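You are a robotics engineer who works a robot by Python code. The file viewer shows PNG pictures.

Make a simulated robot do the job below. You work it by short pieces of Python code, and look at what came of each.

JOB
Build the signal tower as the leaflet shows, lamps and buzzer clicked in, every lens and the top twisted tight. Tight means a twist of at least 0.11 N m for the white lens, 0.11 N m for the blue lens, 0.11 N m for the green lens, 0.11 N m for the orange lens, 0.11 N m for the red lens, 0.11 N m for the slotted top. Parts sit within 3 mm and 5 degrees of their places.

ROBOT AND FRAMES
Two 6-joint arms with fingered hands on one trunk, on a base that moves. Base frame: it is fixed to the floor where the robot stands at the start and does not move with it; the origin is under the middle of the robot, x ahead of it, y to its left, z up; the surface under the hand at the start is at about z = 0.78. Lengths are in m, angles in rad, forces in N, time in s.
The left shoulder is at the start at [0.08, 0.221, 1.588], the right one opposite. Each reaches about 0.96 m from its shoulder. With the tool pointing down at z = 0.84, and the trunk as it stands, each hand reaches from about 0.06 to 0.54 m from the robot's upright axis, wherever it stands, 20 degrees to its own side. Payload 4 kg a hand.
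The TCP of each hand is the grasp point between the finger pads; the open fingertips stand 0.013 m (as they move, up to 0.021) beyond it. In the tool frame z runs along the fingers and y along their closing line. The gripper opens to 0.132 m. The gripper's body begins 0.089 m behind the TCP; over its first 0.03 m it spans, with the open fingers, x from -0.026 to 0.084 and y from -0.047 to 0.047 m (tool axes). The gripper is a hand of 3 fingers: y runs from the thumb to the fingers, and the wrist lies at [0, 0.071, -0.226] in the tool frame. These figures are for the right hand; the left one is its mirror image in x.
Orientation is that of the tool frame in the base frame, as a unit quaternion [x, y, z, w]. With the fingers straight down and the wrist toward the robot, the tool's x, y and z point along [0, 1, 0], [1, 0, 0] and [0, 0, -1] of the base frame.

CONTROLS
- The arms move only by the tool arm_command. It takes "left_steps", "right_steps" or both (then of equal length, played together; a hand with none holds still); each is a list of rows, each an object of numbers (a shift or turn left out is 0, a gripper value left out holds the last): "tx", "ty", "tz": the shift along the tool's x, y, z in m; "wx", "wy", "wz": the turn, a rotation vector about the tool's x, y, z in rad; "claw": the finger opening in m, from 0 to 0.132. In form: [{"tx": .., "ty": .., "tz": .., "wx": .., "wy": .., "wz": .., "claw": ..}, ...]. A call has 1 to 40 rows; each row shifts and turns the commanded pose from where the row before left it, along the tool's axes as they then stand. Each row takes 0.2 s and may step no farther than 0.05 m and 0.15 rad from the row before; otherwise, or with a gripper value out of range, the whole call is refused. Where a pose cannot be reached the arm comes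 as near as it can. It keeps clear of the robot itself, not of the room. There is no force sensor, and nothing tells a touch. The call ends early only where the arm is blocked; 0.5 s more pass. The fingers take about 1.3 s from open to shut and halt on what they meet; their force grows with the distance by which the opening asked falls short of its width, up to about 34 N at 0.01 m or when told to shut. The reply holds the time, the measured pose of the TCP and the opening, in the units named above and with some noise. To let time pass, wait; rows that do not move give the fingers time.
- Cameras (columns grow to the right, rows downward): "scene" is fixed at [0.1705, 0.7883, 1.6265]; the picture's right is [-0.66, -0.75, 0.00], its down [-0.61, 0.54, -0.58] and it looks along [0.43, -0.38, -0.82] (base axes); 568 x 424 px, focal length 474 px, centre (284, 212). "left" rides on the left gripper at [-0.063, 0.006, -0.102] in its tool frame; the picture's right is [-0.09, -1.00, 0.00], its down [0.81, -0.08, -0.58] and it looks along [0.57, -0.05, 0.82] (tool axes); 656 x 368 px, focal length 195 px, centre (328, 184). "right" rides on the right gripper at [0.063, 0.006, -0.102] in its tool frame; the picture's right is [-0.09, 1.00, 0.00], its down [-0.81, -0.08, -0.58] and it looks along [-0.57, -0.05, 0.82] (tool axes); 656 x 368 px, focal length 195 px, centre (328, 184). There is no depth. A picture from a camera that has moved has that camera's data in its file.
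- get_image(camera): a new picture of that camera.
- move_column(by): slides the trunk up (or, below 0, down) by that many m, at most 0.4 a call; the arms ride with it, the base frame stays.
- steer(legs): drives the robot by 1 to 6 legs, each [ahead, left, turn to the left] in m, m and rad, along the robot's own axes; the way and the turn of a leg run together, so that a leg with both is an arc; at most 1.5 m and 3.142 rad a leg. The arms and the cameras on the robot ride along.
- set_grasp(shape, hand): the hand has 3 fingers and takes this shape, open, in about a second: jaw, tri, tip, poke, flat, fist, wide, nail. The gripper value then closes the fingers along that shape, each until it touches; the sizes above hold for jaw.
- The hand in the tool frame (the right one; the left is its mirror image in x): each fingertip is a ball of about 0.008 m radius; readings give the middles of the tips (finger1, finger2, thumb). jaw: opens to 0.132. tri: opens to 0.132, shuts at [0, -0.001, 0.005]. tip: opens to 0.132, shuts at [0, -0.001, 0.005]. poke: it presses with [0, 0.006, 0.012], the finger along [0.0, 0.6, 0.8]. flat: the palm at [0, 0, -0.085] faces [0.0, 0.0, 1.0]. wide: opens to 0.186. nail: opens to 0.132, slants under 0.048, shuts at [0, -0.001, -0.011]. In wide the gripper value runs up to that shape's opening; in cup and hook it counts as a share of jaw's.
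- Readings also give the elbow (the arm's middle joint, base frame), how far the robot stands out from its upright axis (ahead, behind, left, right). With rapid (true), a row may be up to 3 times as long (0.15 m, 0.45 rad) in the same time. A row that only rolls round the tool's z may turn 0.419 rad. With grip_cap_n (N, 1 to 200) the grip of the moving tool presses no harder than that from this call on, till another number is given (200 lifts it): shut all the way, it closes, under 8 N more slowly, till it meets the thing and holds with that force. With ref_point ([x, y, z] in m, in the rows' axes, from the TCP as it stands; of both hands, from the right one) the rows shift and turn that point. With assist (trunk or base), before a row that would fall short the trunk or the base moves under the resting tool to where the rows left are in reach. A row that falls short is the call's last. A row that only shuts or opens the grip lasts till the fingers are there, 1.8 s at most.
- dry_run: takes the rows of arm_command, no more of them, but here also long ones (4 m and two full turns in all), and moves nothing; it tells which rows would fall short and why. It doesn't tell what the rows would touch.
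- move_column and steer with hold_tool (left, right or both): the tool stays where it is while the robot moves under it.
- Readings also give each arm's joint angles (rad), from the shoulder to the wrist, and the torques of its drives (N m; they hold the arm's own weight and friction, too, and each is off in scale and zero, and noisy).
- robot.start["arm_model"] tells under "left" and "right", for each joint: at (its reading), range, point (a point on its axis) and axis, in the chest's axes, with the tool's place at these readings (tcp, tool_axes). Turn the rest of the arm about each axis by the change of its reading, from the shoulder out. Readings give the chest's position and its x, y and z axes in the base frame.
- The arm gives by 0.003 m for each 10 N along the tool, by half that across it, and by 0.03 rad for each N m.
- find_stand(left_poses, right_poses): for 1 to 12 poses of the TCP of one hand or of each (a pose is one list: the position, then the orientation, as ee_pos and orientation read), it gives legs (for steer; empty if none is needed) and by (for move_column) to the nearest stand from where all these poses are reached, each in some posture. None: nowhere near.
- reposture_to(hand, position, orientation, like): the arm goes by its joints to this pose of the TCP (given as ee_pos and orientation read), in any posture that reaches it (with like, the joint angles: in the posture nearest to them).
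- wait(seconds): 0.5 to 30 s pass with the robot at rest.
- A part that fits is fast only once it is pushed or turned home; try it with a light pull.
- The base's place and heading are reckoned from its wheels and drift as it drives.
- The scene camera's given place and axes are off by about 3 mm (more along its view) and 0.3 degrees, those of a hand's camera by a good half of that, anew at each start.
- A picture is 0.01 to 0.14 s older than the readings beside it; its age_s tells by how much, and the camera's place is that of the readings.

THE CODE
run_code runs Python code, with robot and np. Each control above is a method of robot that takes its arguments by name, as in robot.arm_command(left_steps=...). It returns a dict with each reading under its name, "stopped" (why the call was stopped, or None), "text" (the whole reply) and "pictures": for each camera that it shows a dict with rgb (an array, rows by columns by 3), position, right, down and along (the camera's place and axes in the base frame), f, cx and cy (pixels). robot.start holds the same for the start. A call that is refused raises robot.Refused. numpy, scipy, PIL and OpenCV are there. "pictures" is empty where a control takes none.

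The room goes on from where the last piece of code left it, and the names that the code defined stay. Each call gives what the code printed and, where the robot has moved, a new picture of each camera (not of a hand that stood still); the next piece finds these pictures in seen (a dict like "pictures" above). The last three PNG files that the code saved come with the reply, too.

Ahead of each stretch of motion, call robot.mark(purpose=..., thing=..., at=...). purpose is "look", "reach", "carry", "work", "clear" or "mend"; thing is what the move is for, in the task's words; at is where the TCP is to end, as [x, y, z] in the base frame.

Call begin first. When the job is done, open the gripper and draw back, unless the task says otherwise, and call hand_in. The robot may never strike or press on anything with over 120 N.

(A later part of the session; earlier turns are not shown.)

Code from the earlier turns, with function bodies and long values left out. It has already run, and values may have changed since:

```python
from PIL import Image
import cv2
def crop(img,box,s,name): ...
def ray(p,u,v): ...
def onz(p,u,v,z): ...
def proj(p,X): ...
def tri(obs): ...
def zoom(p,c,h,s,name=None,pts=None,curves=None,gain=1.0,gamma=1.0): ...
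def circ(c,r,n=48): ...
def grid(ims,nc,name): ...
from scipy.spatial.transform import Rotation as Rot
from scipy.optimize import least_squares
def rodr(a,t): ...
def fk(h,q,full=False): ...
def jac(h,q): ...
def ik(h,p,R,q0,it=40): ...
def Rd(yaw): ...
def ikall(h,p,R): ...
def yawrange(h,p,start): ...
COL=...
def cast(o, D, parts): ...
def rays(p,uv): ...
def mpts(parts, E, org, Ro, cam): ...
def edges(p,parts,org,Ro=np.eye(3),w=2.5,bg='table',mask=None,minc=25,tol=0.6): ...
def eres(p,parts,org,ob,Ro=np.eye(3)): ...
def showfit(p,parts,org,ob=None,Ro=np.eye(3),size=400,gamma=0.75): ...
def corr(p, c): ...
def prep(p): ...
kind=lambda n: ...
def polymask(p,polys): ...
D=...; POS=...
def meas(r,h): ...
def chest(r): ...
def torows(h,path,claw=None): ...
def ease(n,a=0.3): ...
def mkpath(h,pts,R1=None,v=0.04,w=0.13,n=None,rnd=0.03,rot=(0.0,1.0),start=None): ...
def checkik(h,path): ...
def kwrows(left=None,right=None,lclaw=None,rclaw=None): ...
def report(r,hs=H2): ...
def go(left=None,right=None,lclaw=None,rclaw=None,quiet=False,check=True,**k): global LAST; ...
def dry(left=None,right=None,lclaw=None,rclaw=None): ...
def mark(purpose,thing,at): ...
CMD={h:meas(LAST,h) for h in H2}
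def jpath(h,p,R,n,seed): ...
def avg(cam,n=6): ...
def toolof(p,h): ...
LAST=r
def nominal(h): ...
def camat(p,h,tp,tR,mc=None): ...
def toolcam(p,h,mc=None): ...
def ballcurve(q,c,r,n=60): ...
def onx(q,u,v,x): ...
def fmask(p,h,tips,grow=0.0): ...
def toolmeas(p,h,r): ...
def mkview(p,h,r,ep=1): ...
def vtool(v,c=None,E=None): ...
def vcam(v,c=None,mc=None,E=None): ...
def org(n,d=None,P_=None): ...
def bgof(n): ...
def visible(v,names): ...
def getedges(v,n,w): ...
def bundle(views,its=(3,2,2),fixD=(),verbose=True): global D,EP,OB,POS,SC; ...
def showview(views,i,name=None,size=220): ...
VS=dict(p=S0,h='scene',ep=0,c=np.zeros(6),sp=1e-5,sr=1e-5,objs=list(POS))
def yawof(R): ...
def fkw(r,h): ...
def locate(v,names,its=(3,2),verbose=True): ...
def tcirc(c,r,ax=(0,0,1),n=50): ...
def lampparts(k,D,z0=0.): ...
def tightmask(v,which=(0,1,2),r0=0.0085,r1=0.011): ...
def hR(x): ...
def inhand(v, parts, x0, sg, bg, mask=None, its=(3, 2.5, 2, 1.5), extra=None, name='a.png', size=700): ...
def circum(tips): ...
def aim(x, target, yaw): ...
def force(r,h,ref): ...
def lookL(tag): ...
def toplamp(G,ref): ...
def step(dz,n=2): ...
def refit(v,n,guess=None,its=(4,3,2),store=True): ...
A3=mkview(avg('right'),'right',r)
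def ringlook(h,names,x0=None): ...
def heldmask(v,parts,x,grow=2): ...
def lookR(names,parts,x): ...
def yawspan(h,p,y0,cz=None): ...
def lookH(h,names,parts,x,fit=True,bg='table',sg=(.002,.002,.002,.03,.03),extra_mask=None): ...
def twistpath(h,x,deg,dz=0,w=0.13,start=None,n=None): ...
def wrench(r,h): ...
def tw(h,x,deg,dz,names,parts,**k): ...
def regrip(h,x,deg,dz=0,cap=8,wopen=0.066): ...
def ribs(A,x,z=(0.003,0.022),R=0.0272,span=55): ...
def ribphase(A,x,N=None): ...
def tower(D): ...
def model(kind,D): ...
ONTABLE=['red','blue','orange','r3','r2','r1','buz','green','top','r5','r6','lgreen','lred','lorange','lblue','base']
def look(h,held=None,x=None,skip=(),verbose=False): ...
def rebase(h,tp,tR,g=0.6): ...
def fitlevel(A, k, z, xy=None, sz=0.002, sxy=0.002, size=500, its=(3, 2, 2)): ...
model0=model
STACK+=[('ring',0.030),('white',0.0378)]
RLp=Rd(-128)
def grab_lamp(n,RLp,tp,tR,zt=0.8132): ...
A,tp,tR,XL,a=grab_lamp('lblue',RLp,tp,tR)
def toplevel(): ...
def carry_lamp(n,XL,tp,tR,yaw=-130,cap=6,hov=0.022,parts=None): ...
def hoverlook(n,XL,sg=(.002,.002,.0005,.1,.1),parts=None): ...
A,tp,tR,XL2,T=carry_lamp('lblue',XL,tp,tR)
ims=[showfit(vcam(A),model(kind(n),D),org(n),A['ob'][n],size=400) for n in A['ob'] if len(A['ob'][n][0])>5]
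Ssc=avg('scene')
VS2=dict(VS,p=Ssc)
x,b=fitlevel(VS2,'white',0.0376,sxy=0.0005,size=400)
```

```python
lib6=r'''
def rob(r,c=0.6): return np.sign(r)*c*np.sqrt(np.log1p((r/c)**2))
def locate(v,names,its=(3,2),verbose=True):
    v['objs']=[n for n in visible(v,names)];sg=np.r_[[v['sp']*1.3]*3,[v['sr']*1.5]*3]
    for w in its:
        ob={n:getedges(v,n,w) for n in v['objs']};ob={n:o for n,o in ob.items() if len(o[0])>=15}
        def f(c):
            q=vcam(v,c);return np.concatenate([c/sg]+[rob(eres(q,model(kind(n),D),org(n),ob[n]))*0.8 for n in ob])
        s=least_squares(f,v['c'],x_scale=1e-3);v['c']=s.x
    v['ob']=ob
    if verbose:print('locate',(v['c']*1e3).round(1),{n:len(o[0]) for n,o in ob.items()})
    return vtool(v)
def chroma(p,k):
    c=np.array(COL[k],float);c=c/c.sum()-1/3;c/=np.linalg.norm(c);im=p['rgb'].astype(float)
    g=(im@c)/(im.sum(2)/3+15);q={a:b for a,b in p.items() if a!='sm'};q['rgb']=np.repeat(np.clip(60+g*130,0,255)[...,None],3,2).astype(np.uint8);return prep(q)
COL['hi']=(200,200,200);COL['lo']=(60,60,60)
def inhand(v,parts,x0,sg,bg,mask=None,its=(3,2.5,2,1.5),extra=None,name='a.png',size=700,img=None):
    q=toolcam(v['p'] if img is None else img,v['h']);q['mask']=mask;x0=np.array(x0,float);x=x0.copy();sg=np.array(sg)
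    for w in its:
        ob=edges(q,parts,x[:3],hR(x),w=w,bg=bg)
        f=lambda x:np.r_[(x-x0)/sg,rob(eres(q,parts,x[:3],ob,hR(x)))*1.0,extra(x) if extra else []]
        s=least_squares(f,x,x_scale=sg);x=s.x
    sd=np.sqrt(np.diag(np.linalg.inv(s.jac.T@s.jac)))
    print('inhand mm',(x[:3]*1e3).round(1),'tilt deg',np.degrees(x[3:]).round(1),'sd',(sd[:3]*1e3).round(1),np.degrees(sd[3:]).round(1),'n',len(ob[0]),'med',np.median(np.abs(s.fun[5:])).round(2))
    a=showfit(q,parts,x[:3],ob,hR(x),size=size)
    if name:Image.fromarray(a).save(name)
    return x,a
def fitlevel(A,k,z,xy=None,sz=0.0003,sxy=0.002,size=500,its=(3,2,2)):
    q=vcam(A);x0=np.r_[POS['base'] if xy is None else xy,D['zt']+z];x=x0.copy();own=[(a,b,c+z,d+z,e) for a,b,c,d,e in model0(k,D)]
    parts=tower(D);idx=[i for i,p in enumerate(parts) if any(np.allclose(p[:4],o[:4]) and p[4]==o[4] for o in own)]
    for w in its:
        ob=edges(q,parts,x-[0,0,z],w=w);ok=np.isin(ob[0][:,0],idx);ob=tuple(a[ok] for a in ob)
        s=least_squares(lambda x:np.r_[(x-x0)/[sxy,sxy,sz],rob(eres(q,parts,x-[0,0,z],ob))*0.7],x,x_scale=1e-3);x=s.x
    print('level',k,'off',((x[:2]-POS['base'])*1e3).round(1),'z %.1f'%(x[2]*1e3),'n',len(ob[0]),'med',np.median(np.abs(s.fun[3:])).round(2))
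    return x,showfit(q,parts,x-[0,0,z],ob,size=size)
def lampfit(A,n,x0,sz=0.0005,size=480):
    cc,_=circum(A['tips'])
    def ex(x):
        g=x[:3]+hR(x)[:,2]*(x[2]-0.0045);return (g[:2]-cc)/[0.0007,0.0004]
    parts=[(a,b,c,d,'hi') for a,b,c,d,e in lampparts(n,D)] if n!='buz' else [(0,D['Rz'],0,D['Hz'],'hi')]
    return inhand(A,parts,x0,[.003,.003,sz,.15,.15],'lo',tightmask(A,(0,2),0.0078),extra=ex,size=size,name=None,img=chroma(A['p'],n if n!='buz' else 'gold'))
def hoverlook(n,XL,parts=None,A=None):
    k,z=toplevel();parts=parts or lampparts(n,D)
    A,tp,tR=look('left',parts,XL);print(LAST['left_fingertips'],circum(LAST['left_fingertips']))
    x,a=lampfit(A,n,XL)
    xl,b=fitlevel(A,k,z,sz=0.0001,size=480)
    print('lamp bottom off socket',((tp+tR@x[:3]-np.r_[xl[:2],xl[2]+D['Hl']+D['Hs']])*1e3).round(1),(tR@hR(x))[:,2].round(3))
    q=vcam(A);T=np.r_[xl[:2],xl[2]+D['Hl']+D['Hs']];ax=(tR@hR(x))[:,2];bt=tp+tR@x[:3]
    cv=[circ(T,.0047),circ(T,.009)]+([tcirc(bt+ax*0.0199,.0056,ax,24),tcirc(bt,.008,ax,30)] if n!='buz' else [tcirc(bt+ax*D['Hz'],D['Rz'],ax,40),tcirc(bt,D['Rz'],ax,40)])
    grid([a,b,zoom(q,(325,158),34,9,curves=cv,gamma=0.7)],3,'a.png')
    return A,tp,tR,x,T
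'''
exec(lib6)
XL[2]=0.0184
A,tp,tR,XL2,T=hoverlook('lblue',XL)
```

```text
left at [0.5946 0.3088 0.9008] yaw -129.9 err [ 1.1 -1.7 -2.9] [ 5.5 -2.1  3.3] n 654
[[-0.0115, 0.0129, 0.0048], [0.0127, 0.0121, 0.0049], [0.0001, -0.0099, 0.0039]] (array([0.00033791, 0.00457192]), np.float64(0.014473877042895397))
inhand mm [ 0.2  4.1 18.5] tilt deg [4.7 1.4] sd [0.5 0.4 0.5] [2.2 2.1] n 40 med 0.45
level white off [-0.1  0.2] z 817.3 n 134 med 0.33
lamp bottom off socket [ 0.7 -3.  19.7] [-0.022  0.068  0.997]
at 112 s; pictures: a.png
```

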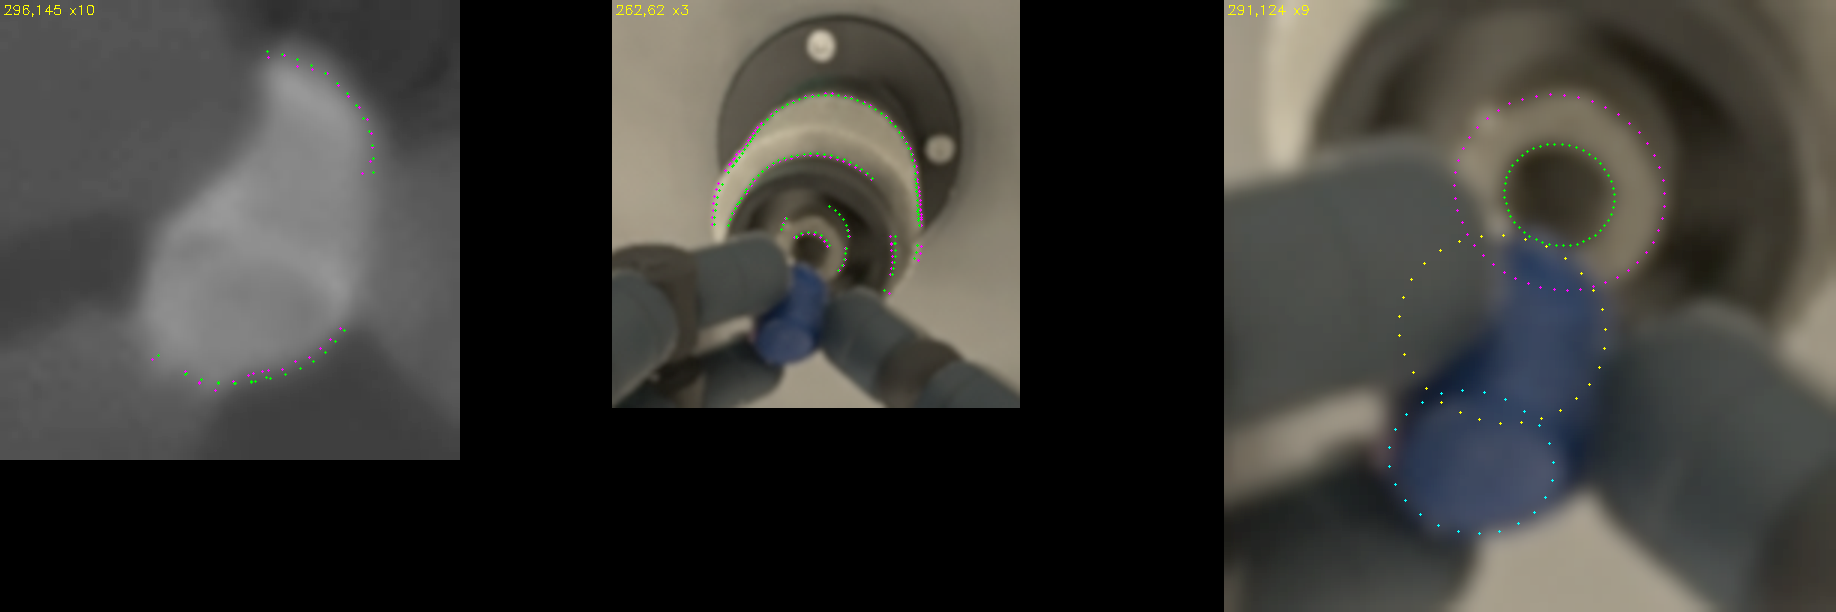

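```python
q=toolcam(A['p'],'left')
def ontz(q,u,v,z):
    d=ray(q,u,v);return q['position']+d*(z-q['position'][2])/d[2]
print('top',ontz(q,320.2,176.4,-0.0014)*1e3,'rim',ontz(q,325,149.3,0.0185)*1e3,ontz(q,334.4,159.5,0.0185)*1e3)
XL=np.r_[-0.0002,0.0035,0.0185,np.radians(4.8),np.radians(-1.0)]
print((XL[:3]+hR(XL)[:,2]*0.0199)*1e3)
def lamp_approach(n,XL,tp,tR,T,yaw=-130,hov=0.0135,g=0.8):
    rebase('left',tp,tR,g)
    p1,R1=aim(XL,T+[0,0,hov],yaw)
    go(left=mkpath('left',[p1],R1,n=4),quiet=True)
    return hoverlook(n,XL)
A,tp,tR,XL2,T=lamp_approach('lblue',XL,tp,tR,T)
print('by XL',((tp+tR@XL[:3]-T)*1e3).round(1),(tR@hR(XL))[:,2].round(3))
```

```text
top [ 0.20702102  4.57733437 -1.4       ] rim [-8.66811727  2.60709751 18.5       ] [-1.64767337 -4.4779778  18.5       ]
[ 0.14689677  5.1651045  -1.32718058]
left at [0.5942 0.3098 0.8939] yaw -130.3 err [ 0.5 -0.5 -0.8] [ 1.4  4.7 -5. ] n 664
[[-0.0115, 0.0129, 0.0048], [0.0127, 0.0121, 0.0049], [0.0001, -0.0099, 0.0039]] (array([0.00033791, 0.00457192]), np.float64(0.014473877042895397))
inhand mm [-0.   4.1 18.6] tilt deg [4.6 0.8] sd [0.6 0.4 0.5] [1.9 2.2] n 44 med 0.41
level white off [-0.1  0.3] z 817.3 n 121 med 0.34
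lamp bottom off socket [ 0.  -1.2 12.6] [-0.017  0.021  1.   ]
by XL [ 0.3 -0.6 12.7] [ 0.005 -0.001  1.   ]
at 113 s; pictures: scene, left, a.png
```

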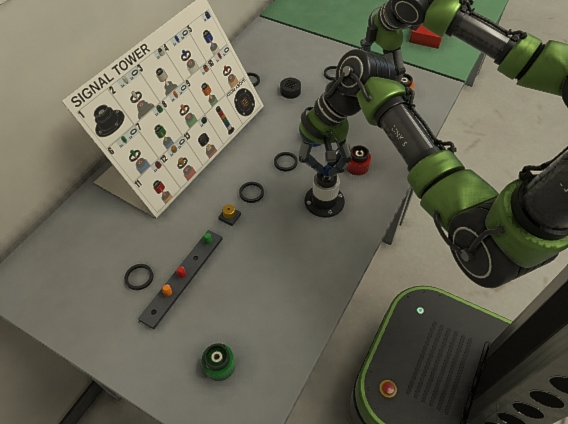

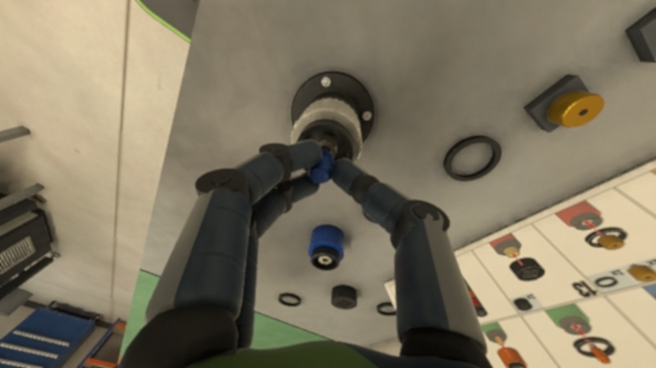

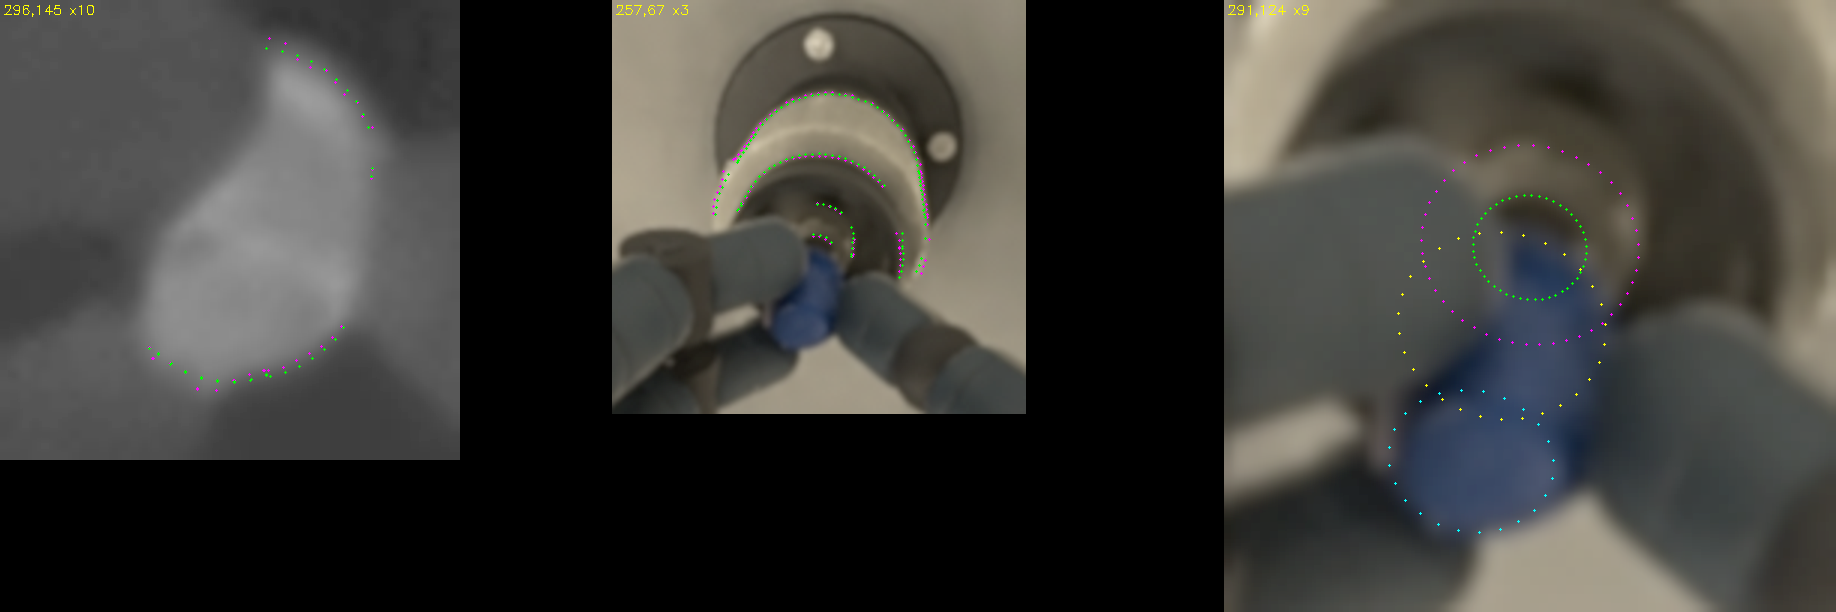

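```python
def lampstate(n,XL,T,ref,Aref,tag,parts=None):
    A,tp,tR=look('left',parts or lampparts(n,D),XL);sh=toplamp(A,Aref)
    dz=0 if sh is None else sh[1]/1.07
    off=(tp+tR@XL[:3]-T)*1e3+[0,0,dz];F=force(LAST,'left',ref)[1]
    print(tag,'bottom off',off.round(1),'shift',sh,'F',F);return A,off,F
def lamp_insert(n,XL,T,tp,tR,A0,g=0.8,over=0.0050,parts=None):
    ref=LAST;off=tp+tR@XL[:3]-T;p,R=CMD['left'];d=np.r_[-off[:2]*g,0]
    mark('work',NAME[n],p+d-[0,0,off[2]])
    go(left=mkpath('left',[p+d-[0,0,0.001],p+d-[0,0,off[2]-0.004]],n=5,rnd=0.001),quiet=True)
    A,o,F=lampstate(n,XL,T,ref,A0,'in',parts)
    if o[2]>5.6 or F<-4: print('NOT IN');return A,ref
    p,R=CMD['left']
    go(left=mkpath('left',[p-[0,0,0.004+over]],n=4),quiet=True)
    A,o,F=lampstate(n,XL,T,ref,A0,'pressed',parts)
    return A,ref
NAME=dict(lblue='blue lamp',lgreen='green lamp',lorange='orange lamp',lred='red lamp',buz='buzzer')
A0=A
A,ref=lamp_insert('lblue',XL,T,tp,tR,A0)
grid([zoom(a['p'],(324,160),36,9,gamma=0.6) for a in (A0,A)],2,'a.png')
```

```text
left at [0.5934 0.3109 0.8862] yaw -130.3 err [-0.1  0.1  0. ] [ 0.8  5.8 -4.9] n 659
in bottom off [-0.5  0.5  7.4] shift [-0.67  2.65] F 1.0
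NOT IN
at 115 s; pictures: scene, left, a.png
```

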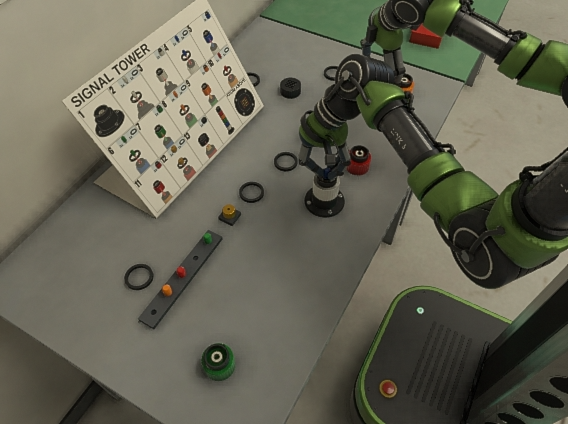

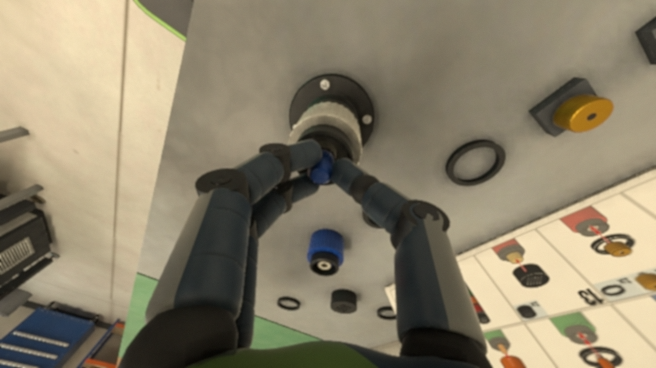

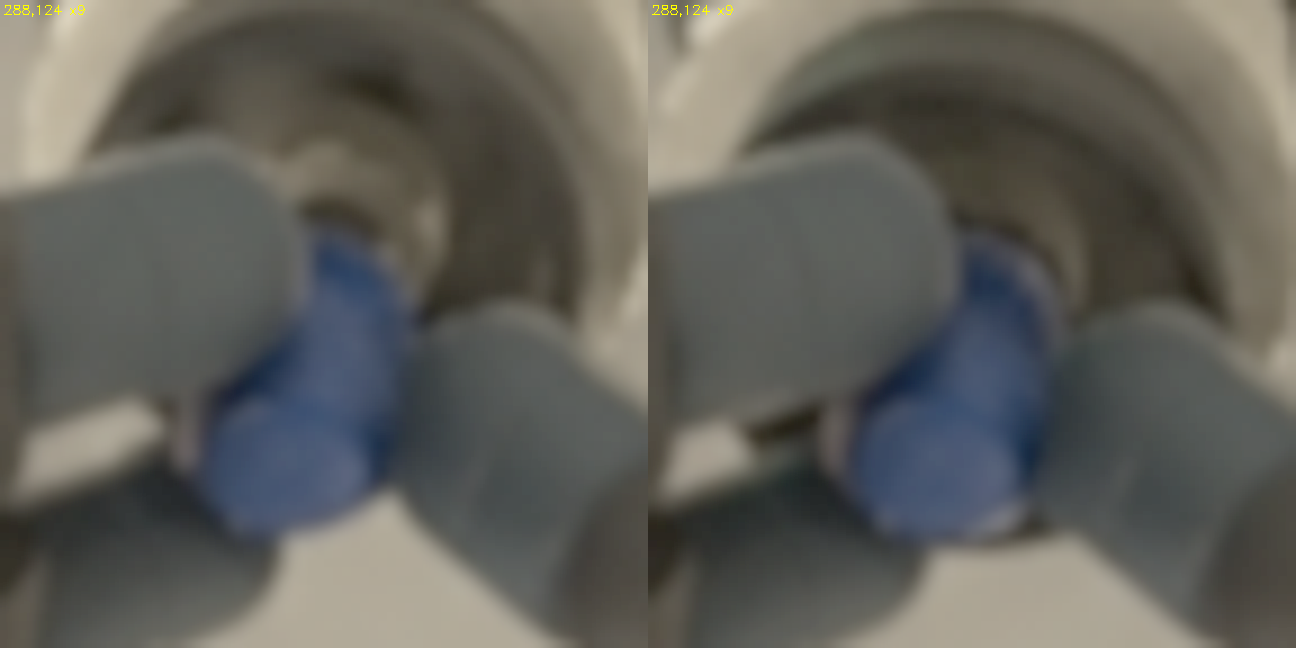

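```python
def toplamp(G,ref,n=None):
    n=n or CURL
    f=lambda A:chroma(A['p'],n if n!='buz' else 'gold')['sm'][:,:,0].astype(np.float32)
    a=f(ref)[146:190,304:340];b=f(G);M=np.array([[1,0,304],[0,1,146]],np.float32)
    try: cc,M=cv2.findTransformECC(a,b,M,cv2.MOTION_TRANSLATION,(3,50,1e-4),None,1)
    except Exception as e: return None
    return (M[:,2]-[304,146]).round(2)
CURL='lblue';print(toplamp(A,A0))
p,R=CMD['left']
go(left=mkpath('left',[p-[0,0,0.0098]],n=5),quiet=True)
A1_,o,F=lampstate('lblue',XL,T,ref,A0,'pressed')
grid([zoom(a['p'],(324,160),36,9,gamma=0.6) for a in (A,A1_)],2,'a.png')
```

```text
[-0.15  0.84]
left at [0.594  0.3107 0.8816] yaw -130.3 err [ 0.5 -0.1  5.3] [ 2.   0.5 -5.1] n 683
pressed bottom off [0.2 0.4 2.1] shift [-2.41  1.92] F -9.6
at 116 s; pictures: scene, left, a.png
```

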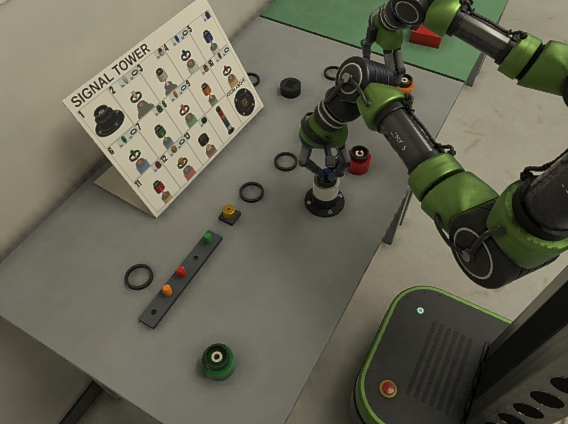

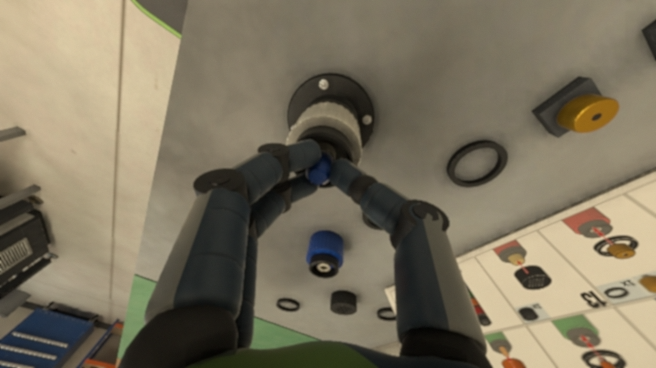

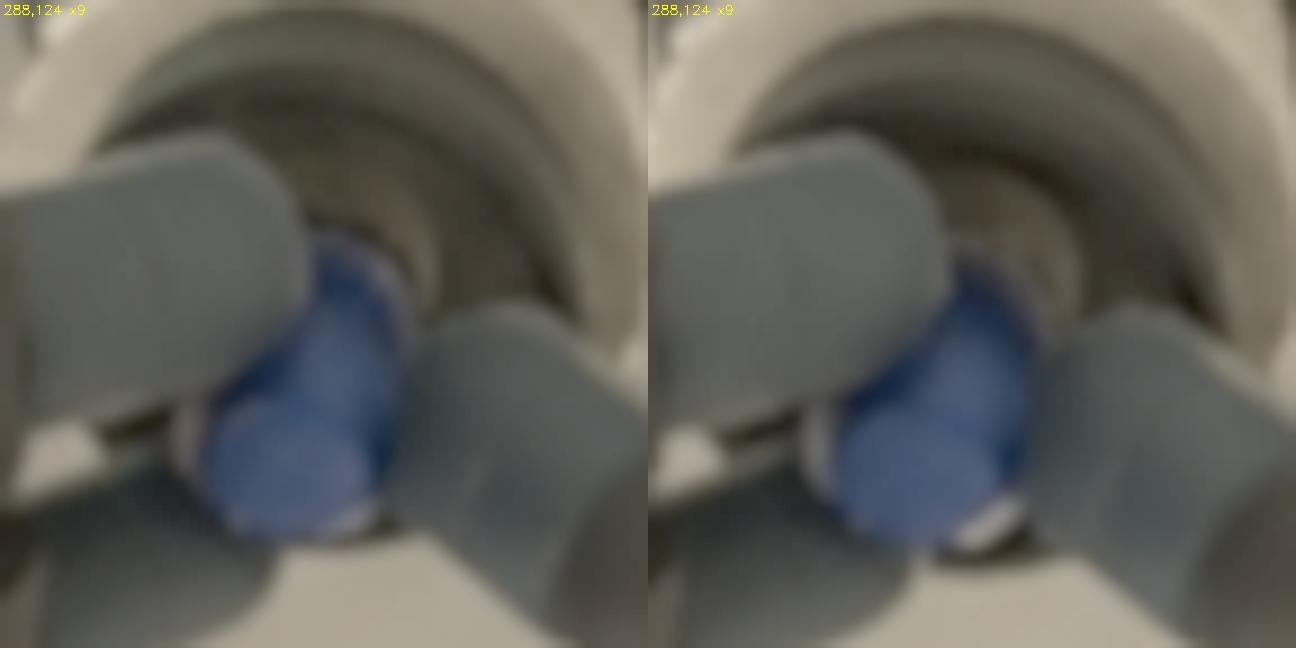

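```python
zp=vtool(A1_)[0][2];p,R=CMD['left']
go(left=mkpath('left',[np.r_[p[:2],zp+0.0025]],n=4),quiet=True)
A2_,o,F=lampstate('lblue',XL,T,ref,A0,'pull')
grid([zoom(a['p'],(324,160),36,9,gamma=0.6) for a in (A1_,A2_)],2,'a.png')
```

```text
left at [0.5938 0.3107 0.8826] yaw -130.3 err [ 0.3 -0.1 -1.5] [ 0.3  6.2 -5.6] n 679
pull bottom off [-0.1  0.3  2.9] shift [-2.08  1.7 ] F 1.2
at 117 s; pictures: scene, a.png
```

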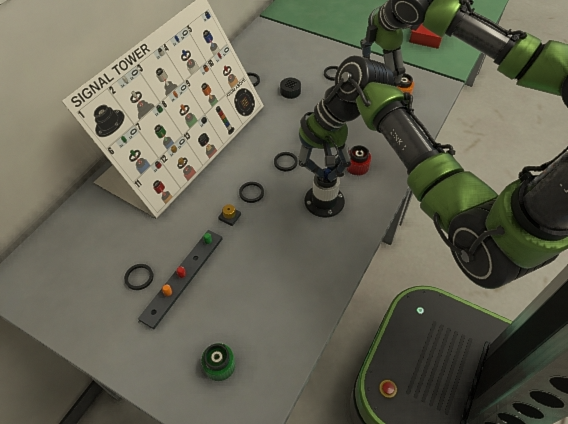

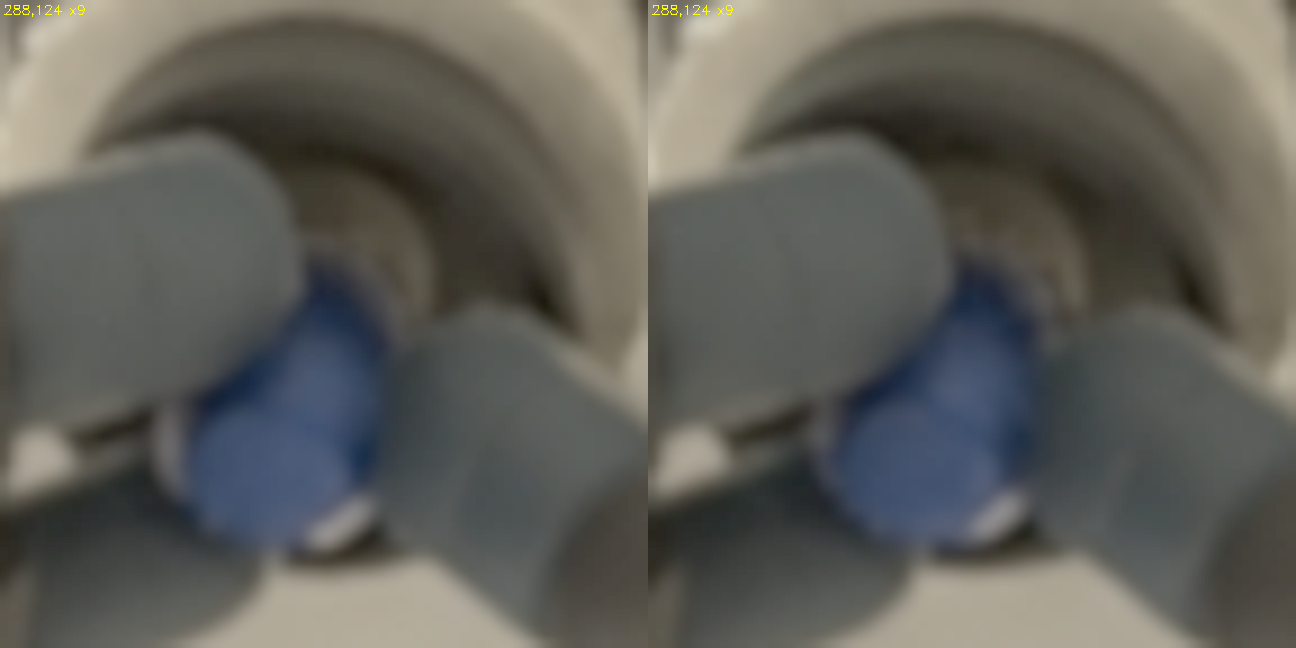

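```python
x,a=inhand(A3,model('ring',D),[0.001,-0.005,0.016,0,0],[.003,.003,.003,.005,.005],'table',tightmask(A3),size=500,name=None);print(vtool(A3)[0])
p,R=CMD['left']
mark('clear','blue lamp',[0.63,0.69,0.93])
go(left=[(p-[0,0,0.002],R)]*2,lclaw=[None,0.030],quiet=True)
STACK.append(('lblue',0.0376+D['Hl']+D['Hs']+0.0005))
AR,tpr,tRr=look('right');rebase('right',tpr,tRr,0.7)
p=CMD['left'][0]
pl=mkpath('left',[p+[0,0,0.05],[0.63,0.69,0.93]],Rd(-128),rot=(0.15,0.9),v=0.045,rnd=0.04)
RT=Rd(180)@Rot.from_rotvec([np.radians(-0.7),0,0]).as_matrix()
tr=np.r_[POS['r3'],0.812]-RT@[0,0.0003,0]
pr=mkpath('right',[tr+[0,0,0.10],tr],RT,v=0.04,rnd=0.06)
pr=[CMD['right']]*7+pr
dry(pl,pr)
mark('reach','ring',tr-[0,0,0.017])
r=go(pl,pr,rclaw=[None]*7+[0.070]*(len(pr)-7),quiet=True)
A,tp,tR=look('right');refit(A,'r3')
x,a=inhand(A,model('ring',D),np.r_[tR.T@(org('r3')-tp),np.radians(0.7),0],[.003,.003,.003,.005,.005],'table',tightmask(A),size=500,name=None)
Ssc=avg('scene');VS2=dict(VS,p=Ssc);qs=vcam(VS2);cv=[circ(T,.008),circ(T+[0,0,.0165],.008),circ(T+[0,0,.0204],.0056)]
q=vcam(A)
grid([a,zoom(qs,proj(qs,T),16,15,curves=cv,gamma=0.7),zoom(q,proj(q,T),50,5,curves=cv,gamma=0.7)],3,'a.png')
```

```text
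inhand mm [ 1.  -4.9 16.7] tilt deg [-0.   0.1] sd [0.2 0.1 0.3] [0.3 0.3] n 183 med 0.21
[ 0.64372098 -0.0176724   0.79660579]
right at [0.702  0.0388 0.9189] yaw 165.4 err [ 2.  -1.2 -1.1] [ 1.1 -4.   6.6] n 526
13 left ok margin 0.29 j6 end [ 0.18  0.29  1.43 -0.28 -1.08 -2.71]
19 right ok margin 0.41 j6 end [-0.39  0.31  1.06 -0.57 -0.91 -2.16]
every row is in reach
left fingertips at the last pose, as now bent (base frame): [[0.608, 0.679, 0.925], [0.627, 0.664, 0.924], [0.647, 0.71, 0.926]]
right fingertips at the last pose, as now bent (base frame): [[0.689, 0.283, 0.808], [0.688, 0.307, 0.807], [0.78, 0.295, 0.808]]
right at [0.7348 0.2955 0.8115] yaw 179.7 err [ 0.2  1.  -0.5] [  0.6 -10.1  -4.5] n 503
r3 [0.7342 0.2944] moved mm [-0.1 -0.1] 169 0.21
inhand mm [ 1.4  0.6 31.1] tilt deg [0.7 0. ] sd [0.2 0.1 0.3] [0.3 0.3] n 168 med 0.15
at 124 s; pictures: scene, right, left, a.png
```

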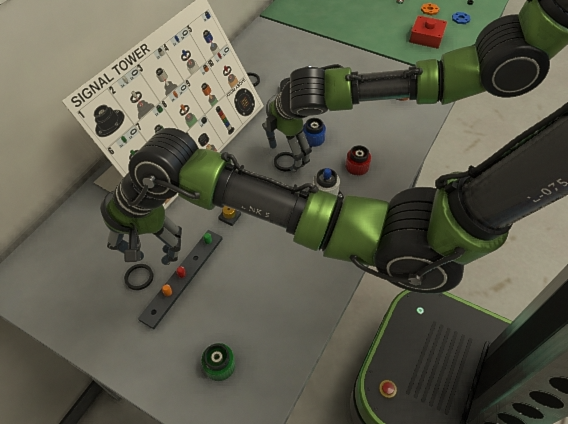

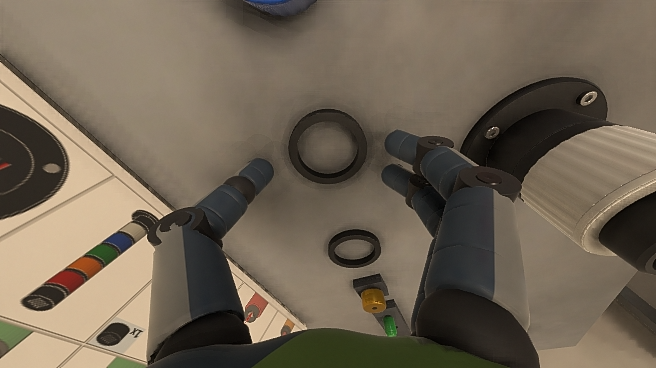

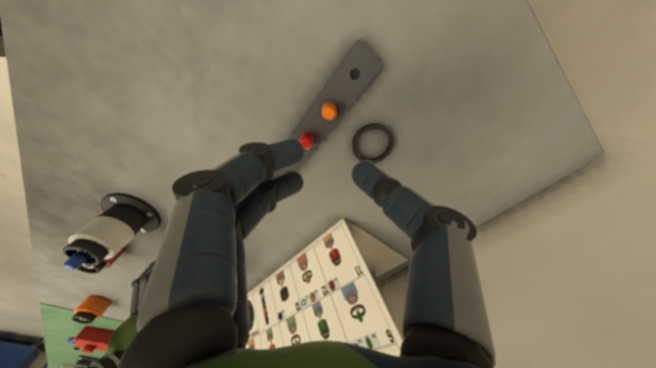

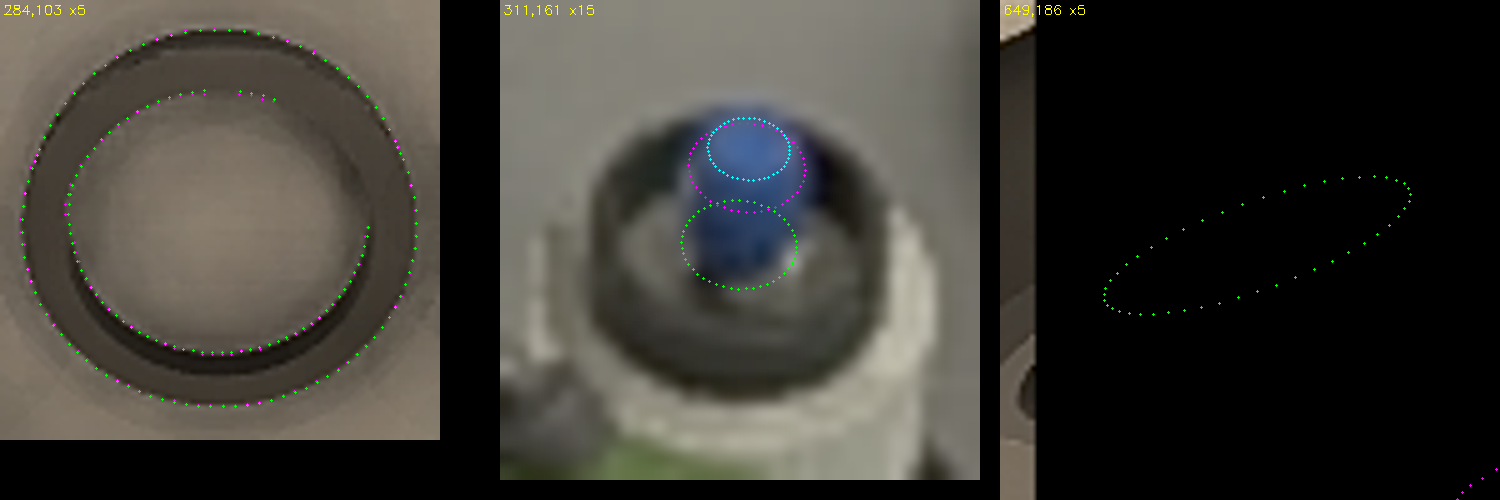

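```python
def ring_measure(h,n):
    A,tp,tR=look(h)
    t=tR.T@[0,0,1.];x0=np.r_[tR.T@(org(n)-tp),t[1],-t[0]]
    x,a=inhand(A,model('ring',D),x0,[.003,.003,.003,.002,.002],'table',tightmask(A),size=500,name='a.png',its=(5,3,2,2))
    print('tips',LAST[h+'_fingertips'],'w',LAST[h+'_width']);return A,tp,tR,x
def ring_down(h,n,tp,tR,x,RT,zt=0.0146,g=0.8,claw=0.062):
    ring=tp+tR@x[:3];rebase(h,tp,tR,g)
    tgt=ring-RT@[0,0.0003,zt]
    go(**{h:mkpath(h,[tgt+[0,0,0.006],tgt],RT,n=5,rnd=0.004,rot=(0,0.7)),h[0]+'claw':[None,None,None,claw,claw]},quiet=True)
    return ring_measure(h,n)
A,tp,tR,x=ring_down('right','r3',tp,tR,x,RT)
```

```text
right at [0.7346 0.2945 0.796 ] yaw -179.8 err [-0.1  0.4  1. ] [-2.1  4.4  4.3] n 482
inhand mm [ 0.4  0.2 15.8] tilt deg [ 1.  -0.1] sd [0.2 0.1 0.3] [0.1 0.1] n 165 med 0.2
tips [[0.0117, 0.0389, 0.0048], [-0.0117, 0.039, 0.0049], [-0.0002, -0.0403, 0.0049]] w 0.0616
at 125 s; pictures: scene, right, a.png
```

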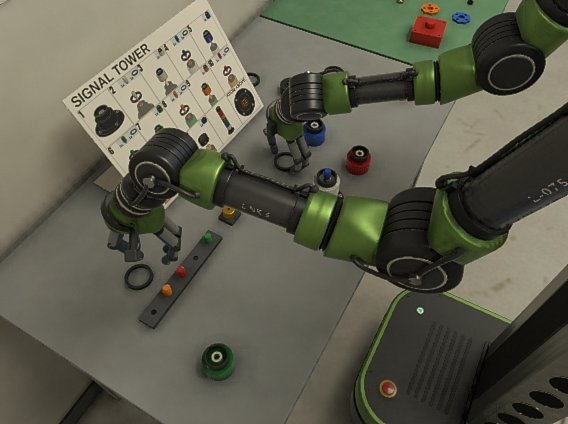

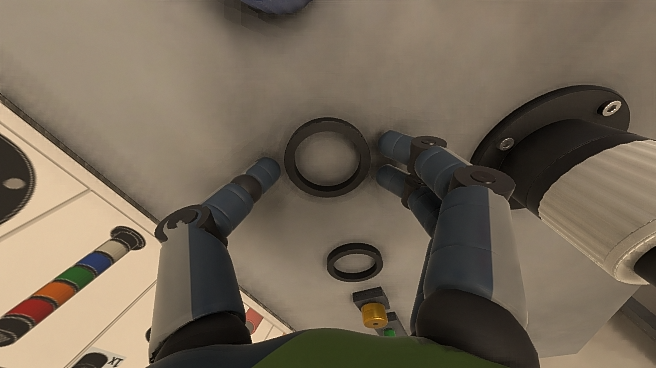

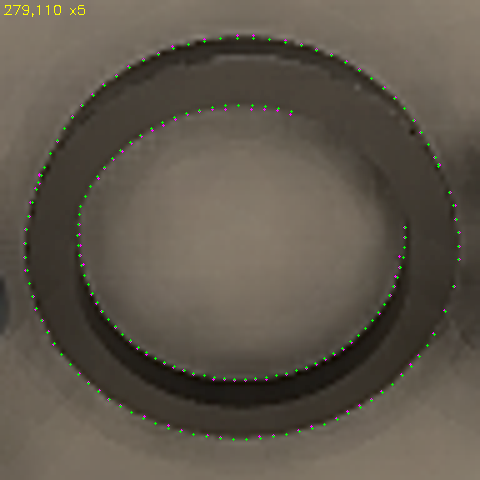

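```python
def ring_held(h,x0):
    A,tp,tR=look(h,model('ring',D),x0)
    x,a=inhand(A,model('ring',D),x0,[.003,.003,.004,.1,.1],'table',tightmask(A),size=500,name=None,its=(6,4,3,2,2))
    print('tips',LAST[h+'_fingertips'],'w',LAST[h+'_width'],circum(LAST[h+'_fingertips']),'ring z above table %.1f'%(((tp+tR@x[:3])[2]-D['zt'])*1e3));return A,tp,tR,x,a
def ring_close(h,n,x,zt=0.0141):
    p,R=CMD[h];pa=mkpath(h,[p+R@[x[0]*0.6,(x[1]-0.0003)*0.6,x[2]-zt]],n=2)
    go(**{h:pa+[pa[-1]],h[0]+'claw':[0.058,0.058,0.0]},grip_cap_n=3,quiet=True)
    if n in ONTABLE:ONTABLE.remove(n)
    return ring_held(h,np.r_[0,0,0.0148,x[3:]])
def ring_lift(h,x):
    p,R=CMD[h];go(**{h:[(p+[0,0,z],R) for z in (0.002,0.005,0.009,0.014)]},quiet=True)
    return ring_held(h,x)
A,tp,tR,x,a=ring_close('right','r3',x)
mark('carry','ring',np.r_[POS['base'],0.87])
A,tp,tR,XR,b=ring_lift('right',x)
grid([a,b],2,'a.png')
```

```text
right at [0.7343 0.294  0.7953] yaw -179.9 err [-0.4  0.1  2.1] [-2.8  1.   2. ] n 313
inhand mm [-0.2  1.  14.8] tilt deg [1.1 0.3] sd [0.3 0.1 0.5] [0.7 0.7] n 148 med 0.17
tips [[0.0123, 0.0319, 0.0049], [-0.0122, 0.0328, 0.0051], [-0.0005, -0.033, 0.0041]] w 0.0494 (array([-0.0011078 ,  0.00083212]), np.float64(0.03383758295867723)) ring z above table 0.9
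right at [0.734  0.2941 0.8091] yaw -179.8 err [-0.7  0.2  1.8] [-2.6  4.6  4.2] n 339
inhand mm [-0.9  3.4 28.4] tilt deg [1.4 0.8] sd [0.3 0.1 0.7] [1.  0.9] n 120 med 0.17
tips [[0.0126, 0.0253, 0.0044], [-0.0125, 0.0258, 0.0051], [0.0007, -0.025, 0.0042]] w 0.0352 (array([-0.00042264,  0.00182325]), np.float64(0.026846732842198403)) ring z above table 1.1
at 129 s; pictures: scene, right, a.png
```

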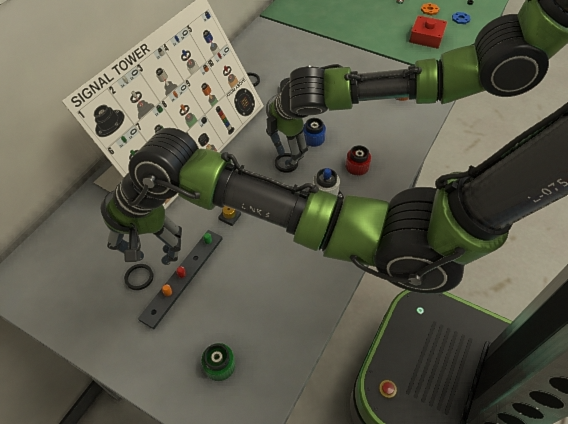

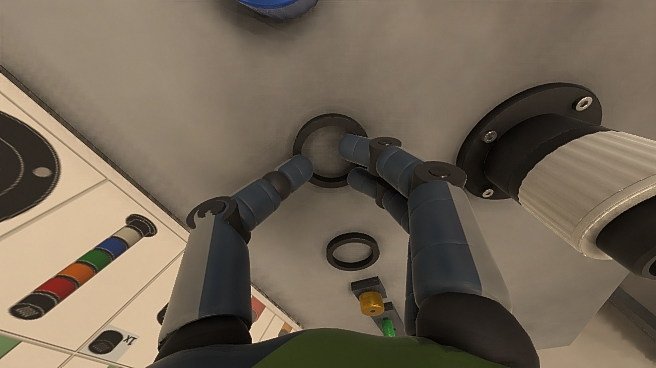

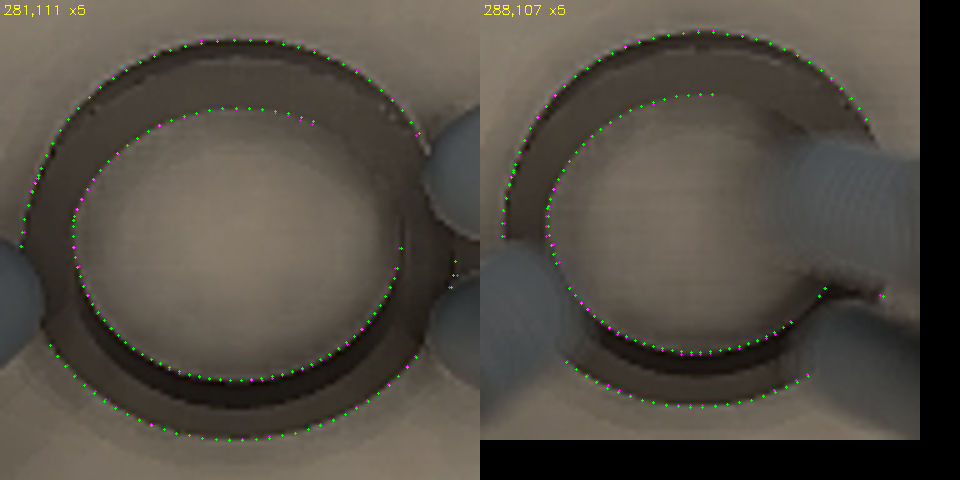

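```python
mark('mend','ring',CMD['right'][0]-[0,0,0.014])
POS['r3']=(tp+tR@XR[:3])[:2];ONTABLE.append('r3')
r=robot.set_grasp(shape='nail',hand='right');LAST=r;print(r['right_fingertips'],r['right_width'],r['right_ee_pos'])
r=go(right=[CMD['right']],rclaw=0.062,grip_cap_n=5)
print(r['right_fingertips'],r['right_width'])
N1=mkview(avg('right'),'right',r)
zoom(N1['p'],(330,190),130,4,'a.png',gamma=0.7);
```

```text
[[0.012, 0.0687, 0.0061], [-0.0122, 0.0706, 0.0061], [-0.0002, -0.07, 0.0066]] 0.1316 [0.7344, 0.2936, 0.8085]
t 131.9 chest [0.1663, 0.161, 1.4877]
right pos [0.7344 0.2936 0.8085] err mm [-0.3 -0.3  1.2] rot mrad [-2.8  4.8  5.7] w 0.064 tq [1.03, 16.73, -0.1, 9.03, -0.39, 0.55, 0.16]
[[0.0121, 0.0375, 0.0004], [-0.0116, 0.0384, 0.0], [-0.0004, -0.0377, -0.0011]] 0.064
at 132 s; pictures: scene, right, a.png
```

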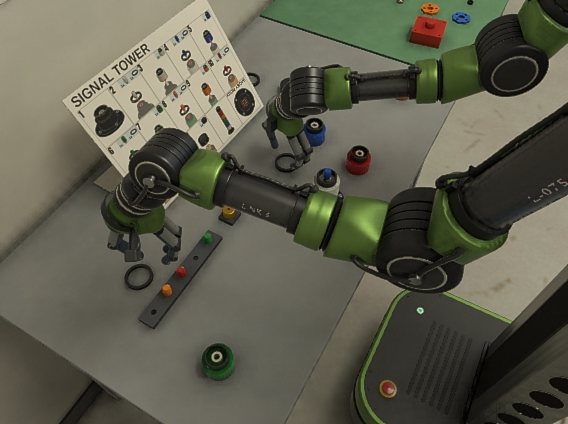

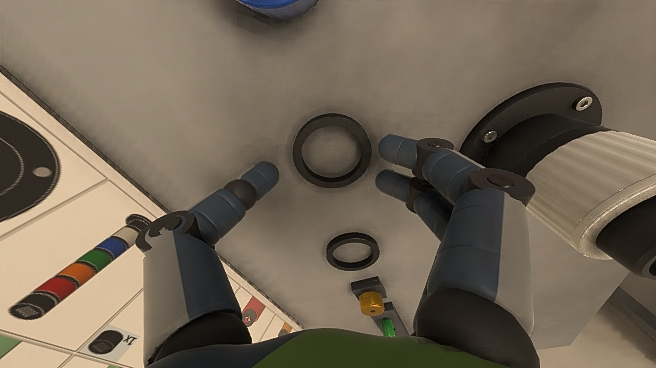

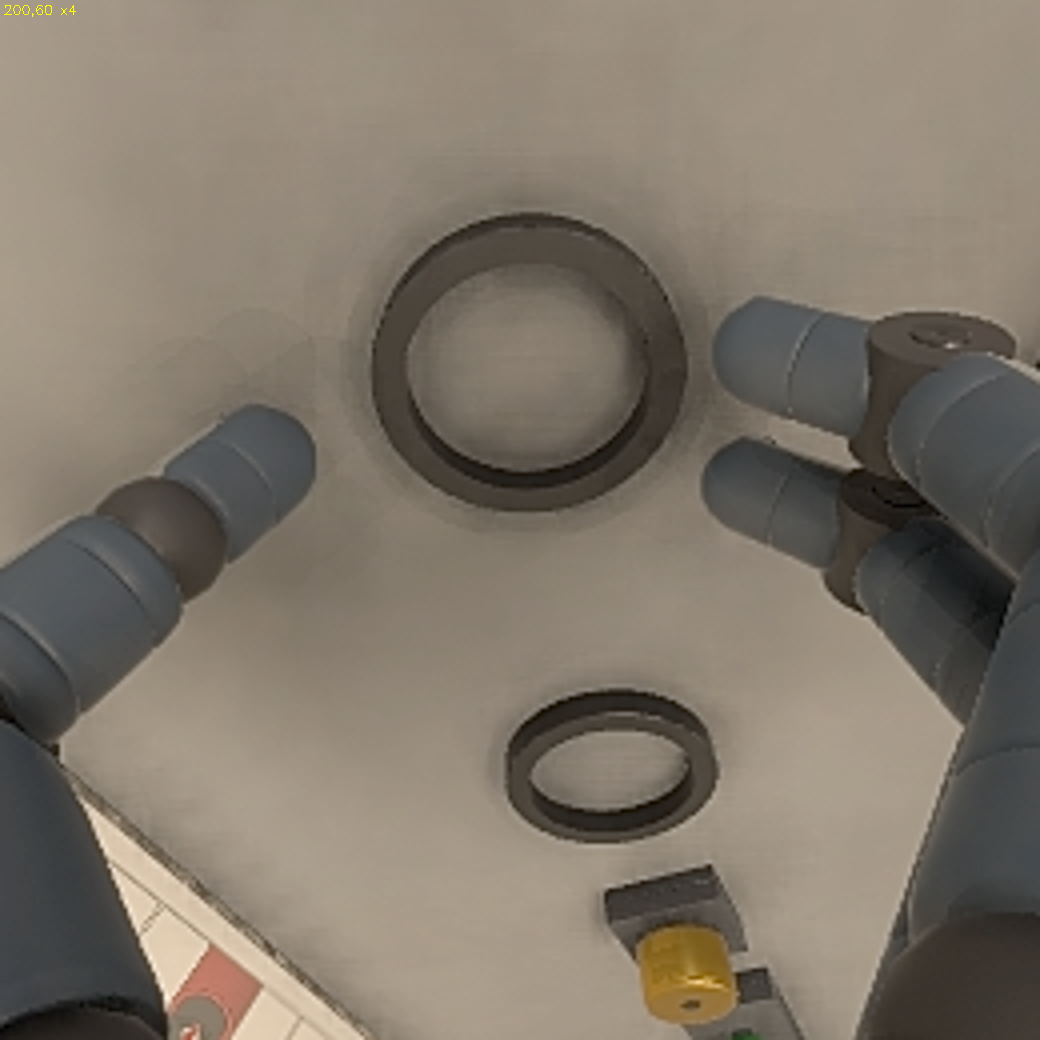

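```python
q=toolcam(N1['p'],'right')
for nm,(u,v) in dict(joint=(240,193.8),apex=(277.8,171),corner=(264,161),line1=(249,166),line2=(268,187)).items():print(nm,onx(q,u,v,0)*1e3)
A,tp,tR,x=ring_measure('right','r3');REFR=LAST
A,tp,tR,x=ring_down('right','r3',tp,tR,x,RT,zt=0.0085,g=0.5,claw=0.060)
print(force(LAST,'right',REFR))
zoom(A['p'],(330,170),100,5,'a.png',gamma=0.7);
```

```text
joint [ -0.  -48.6 -16.3]
apex [  0.  -31.9   5.7]
corner [  0.  -45.4  21.5]
line1 [  0.  -54.4  15.7]
line2 [ -0.  -33.9 -11.6]
right at [0.734  0.2938 0.8089] yaw -179.8 err [-0.7 -0.1  1.7] [-1.8  5.4  2.7] n 509
inhand mm [-1.2  3.3 29.1] tilt deg [ 1.  -0.1] sd [0.2 0.1 0.3] [0.1 0.1] n 167 med 0.17
tips [[0.0121, 0.0375, 0.0004], [-0.0116, 0.0384, 0.0], [-0.0004, -0.0377, -0.0011]] w 0.064
right at [0.7303 0.2948 0.7888] yaw -179.7 err [-0.2 -0.2  0.4] [3.6 0.3 5. ] n 421
inhand mm [0.2 0.2 8.6] tilt deg [0.7 0.2] sd [0.2 0.1 0.3] [0.1 0.1] n 160 med 0.21
tips [[0.0121, 0.0375, -0.002], [-0.0118, 0.0381, -0.0027], [-0.0002, -0.0394, -0.0034]] w 0.0606
(array([-0.19,  0.49, -0.87, -0.08,  0.07,  0.05]), np.float64(-0.8))
at 134 s; pictures: scene, right, a.png
```

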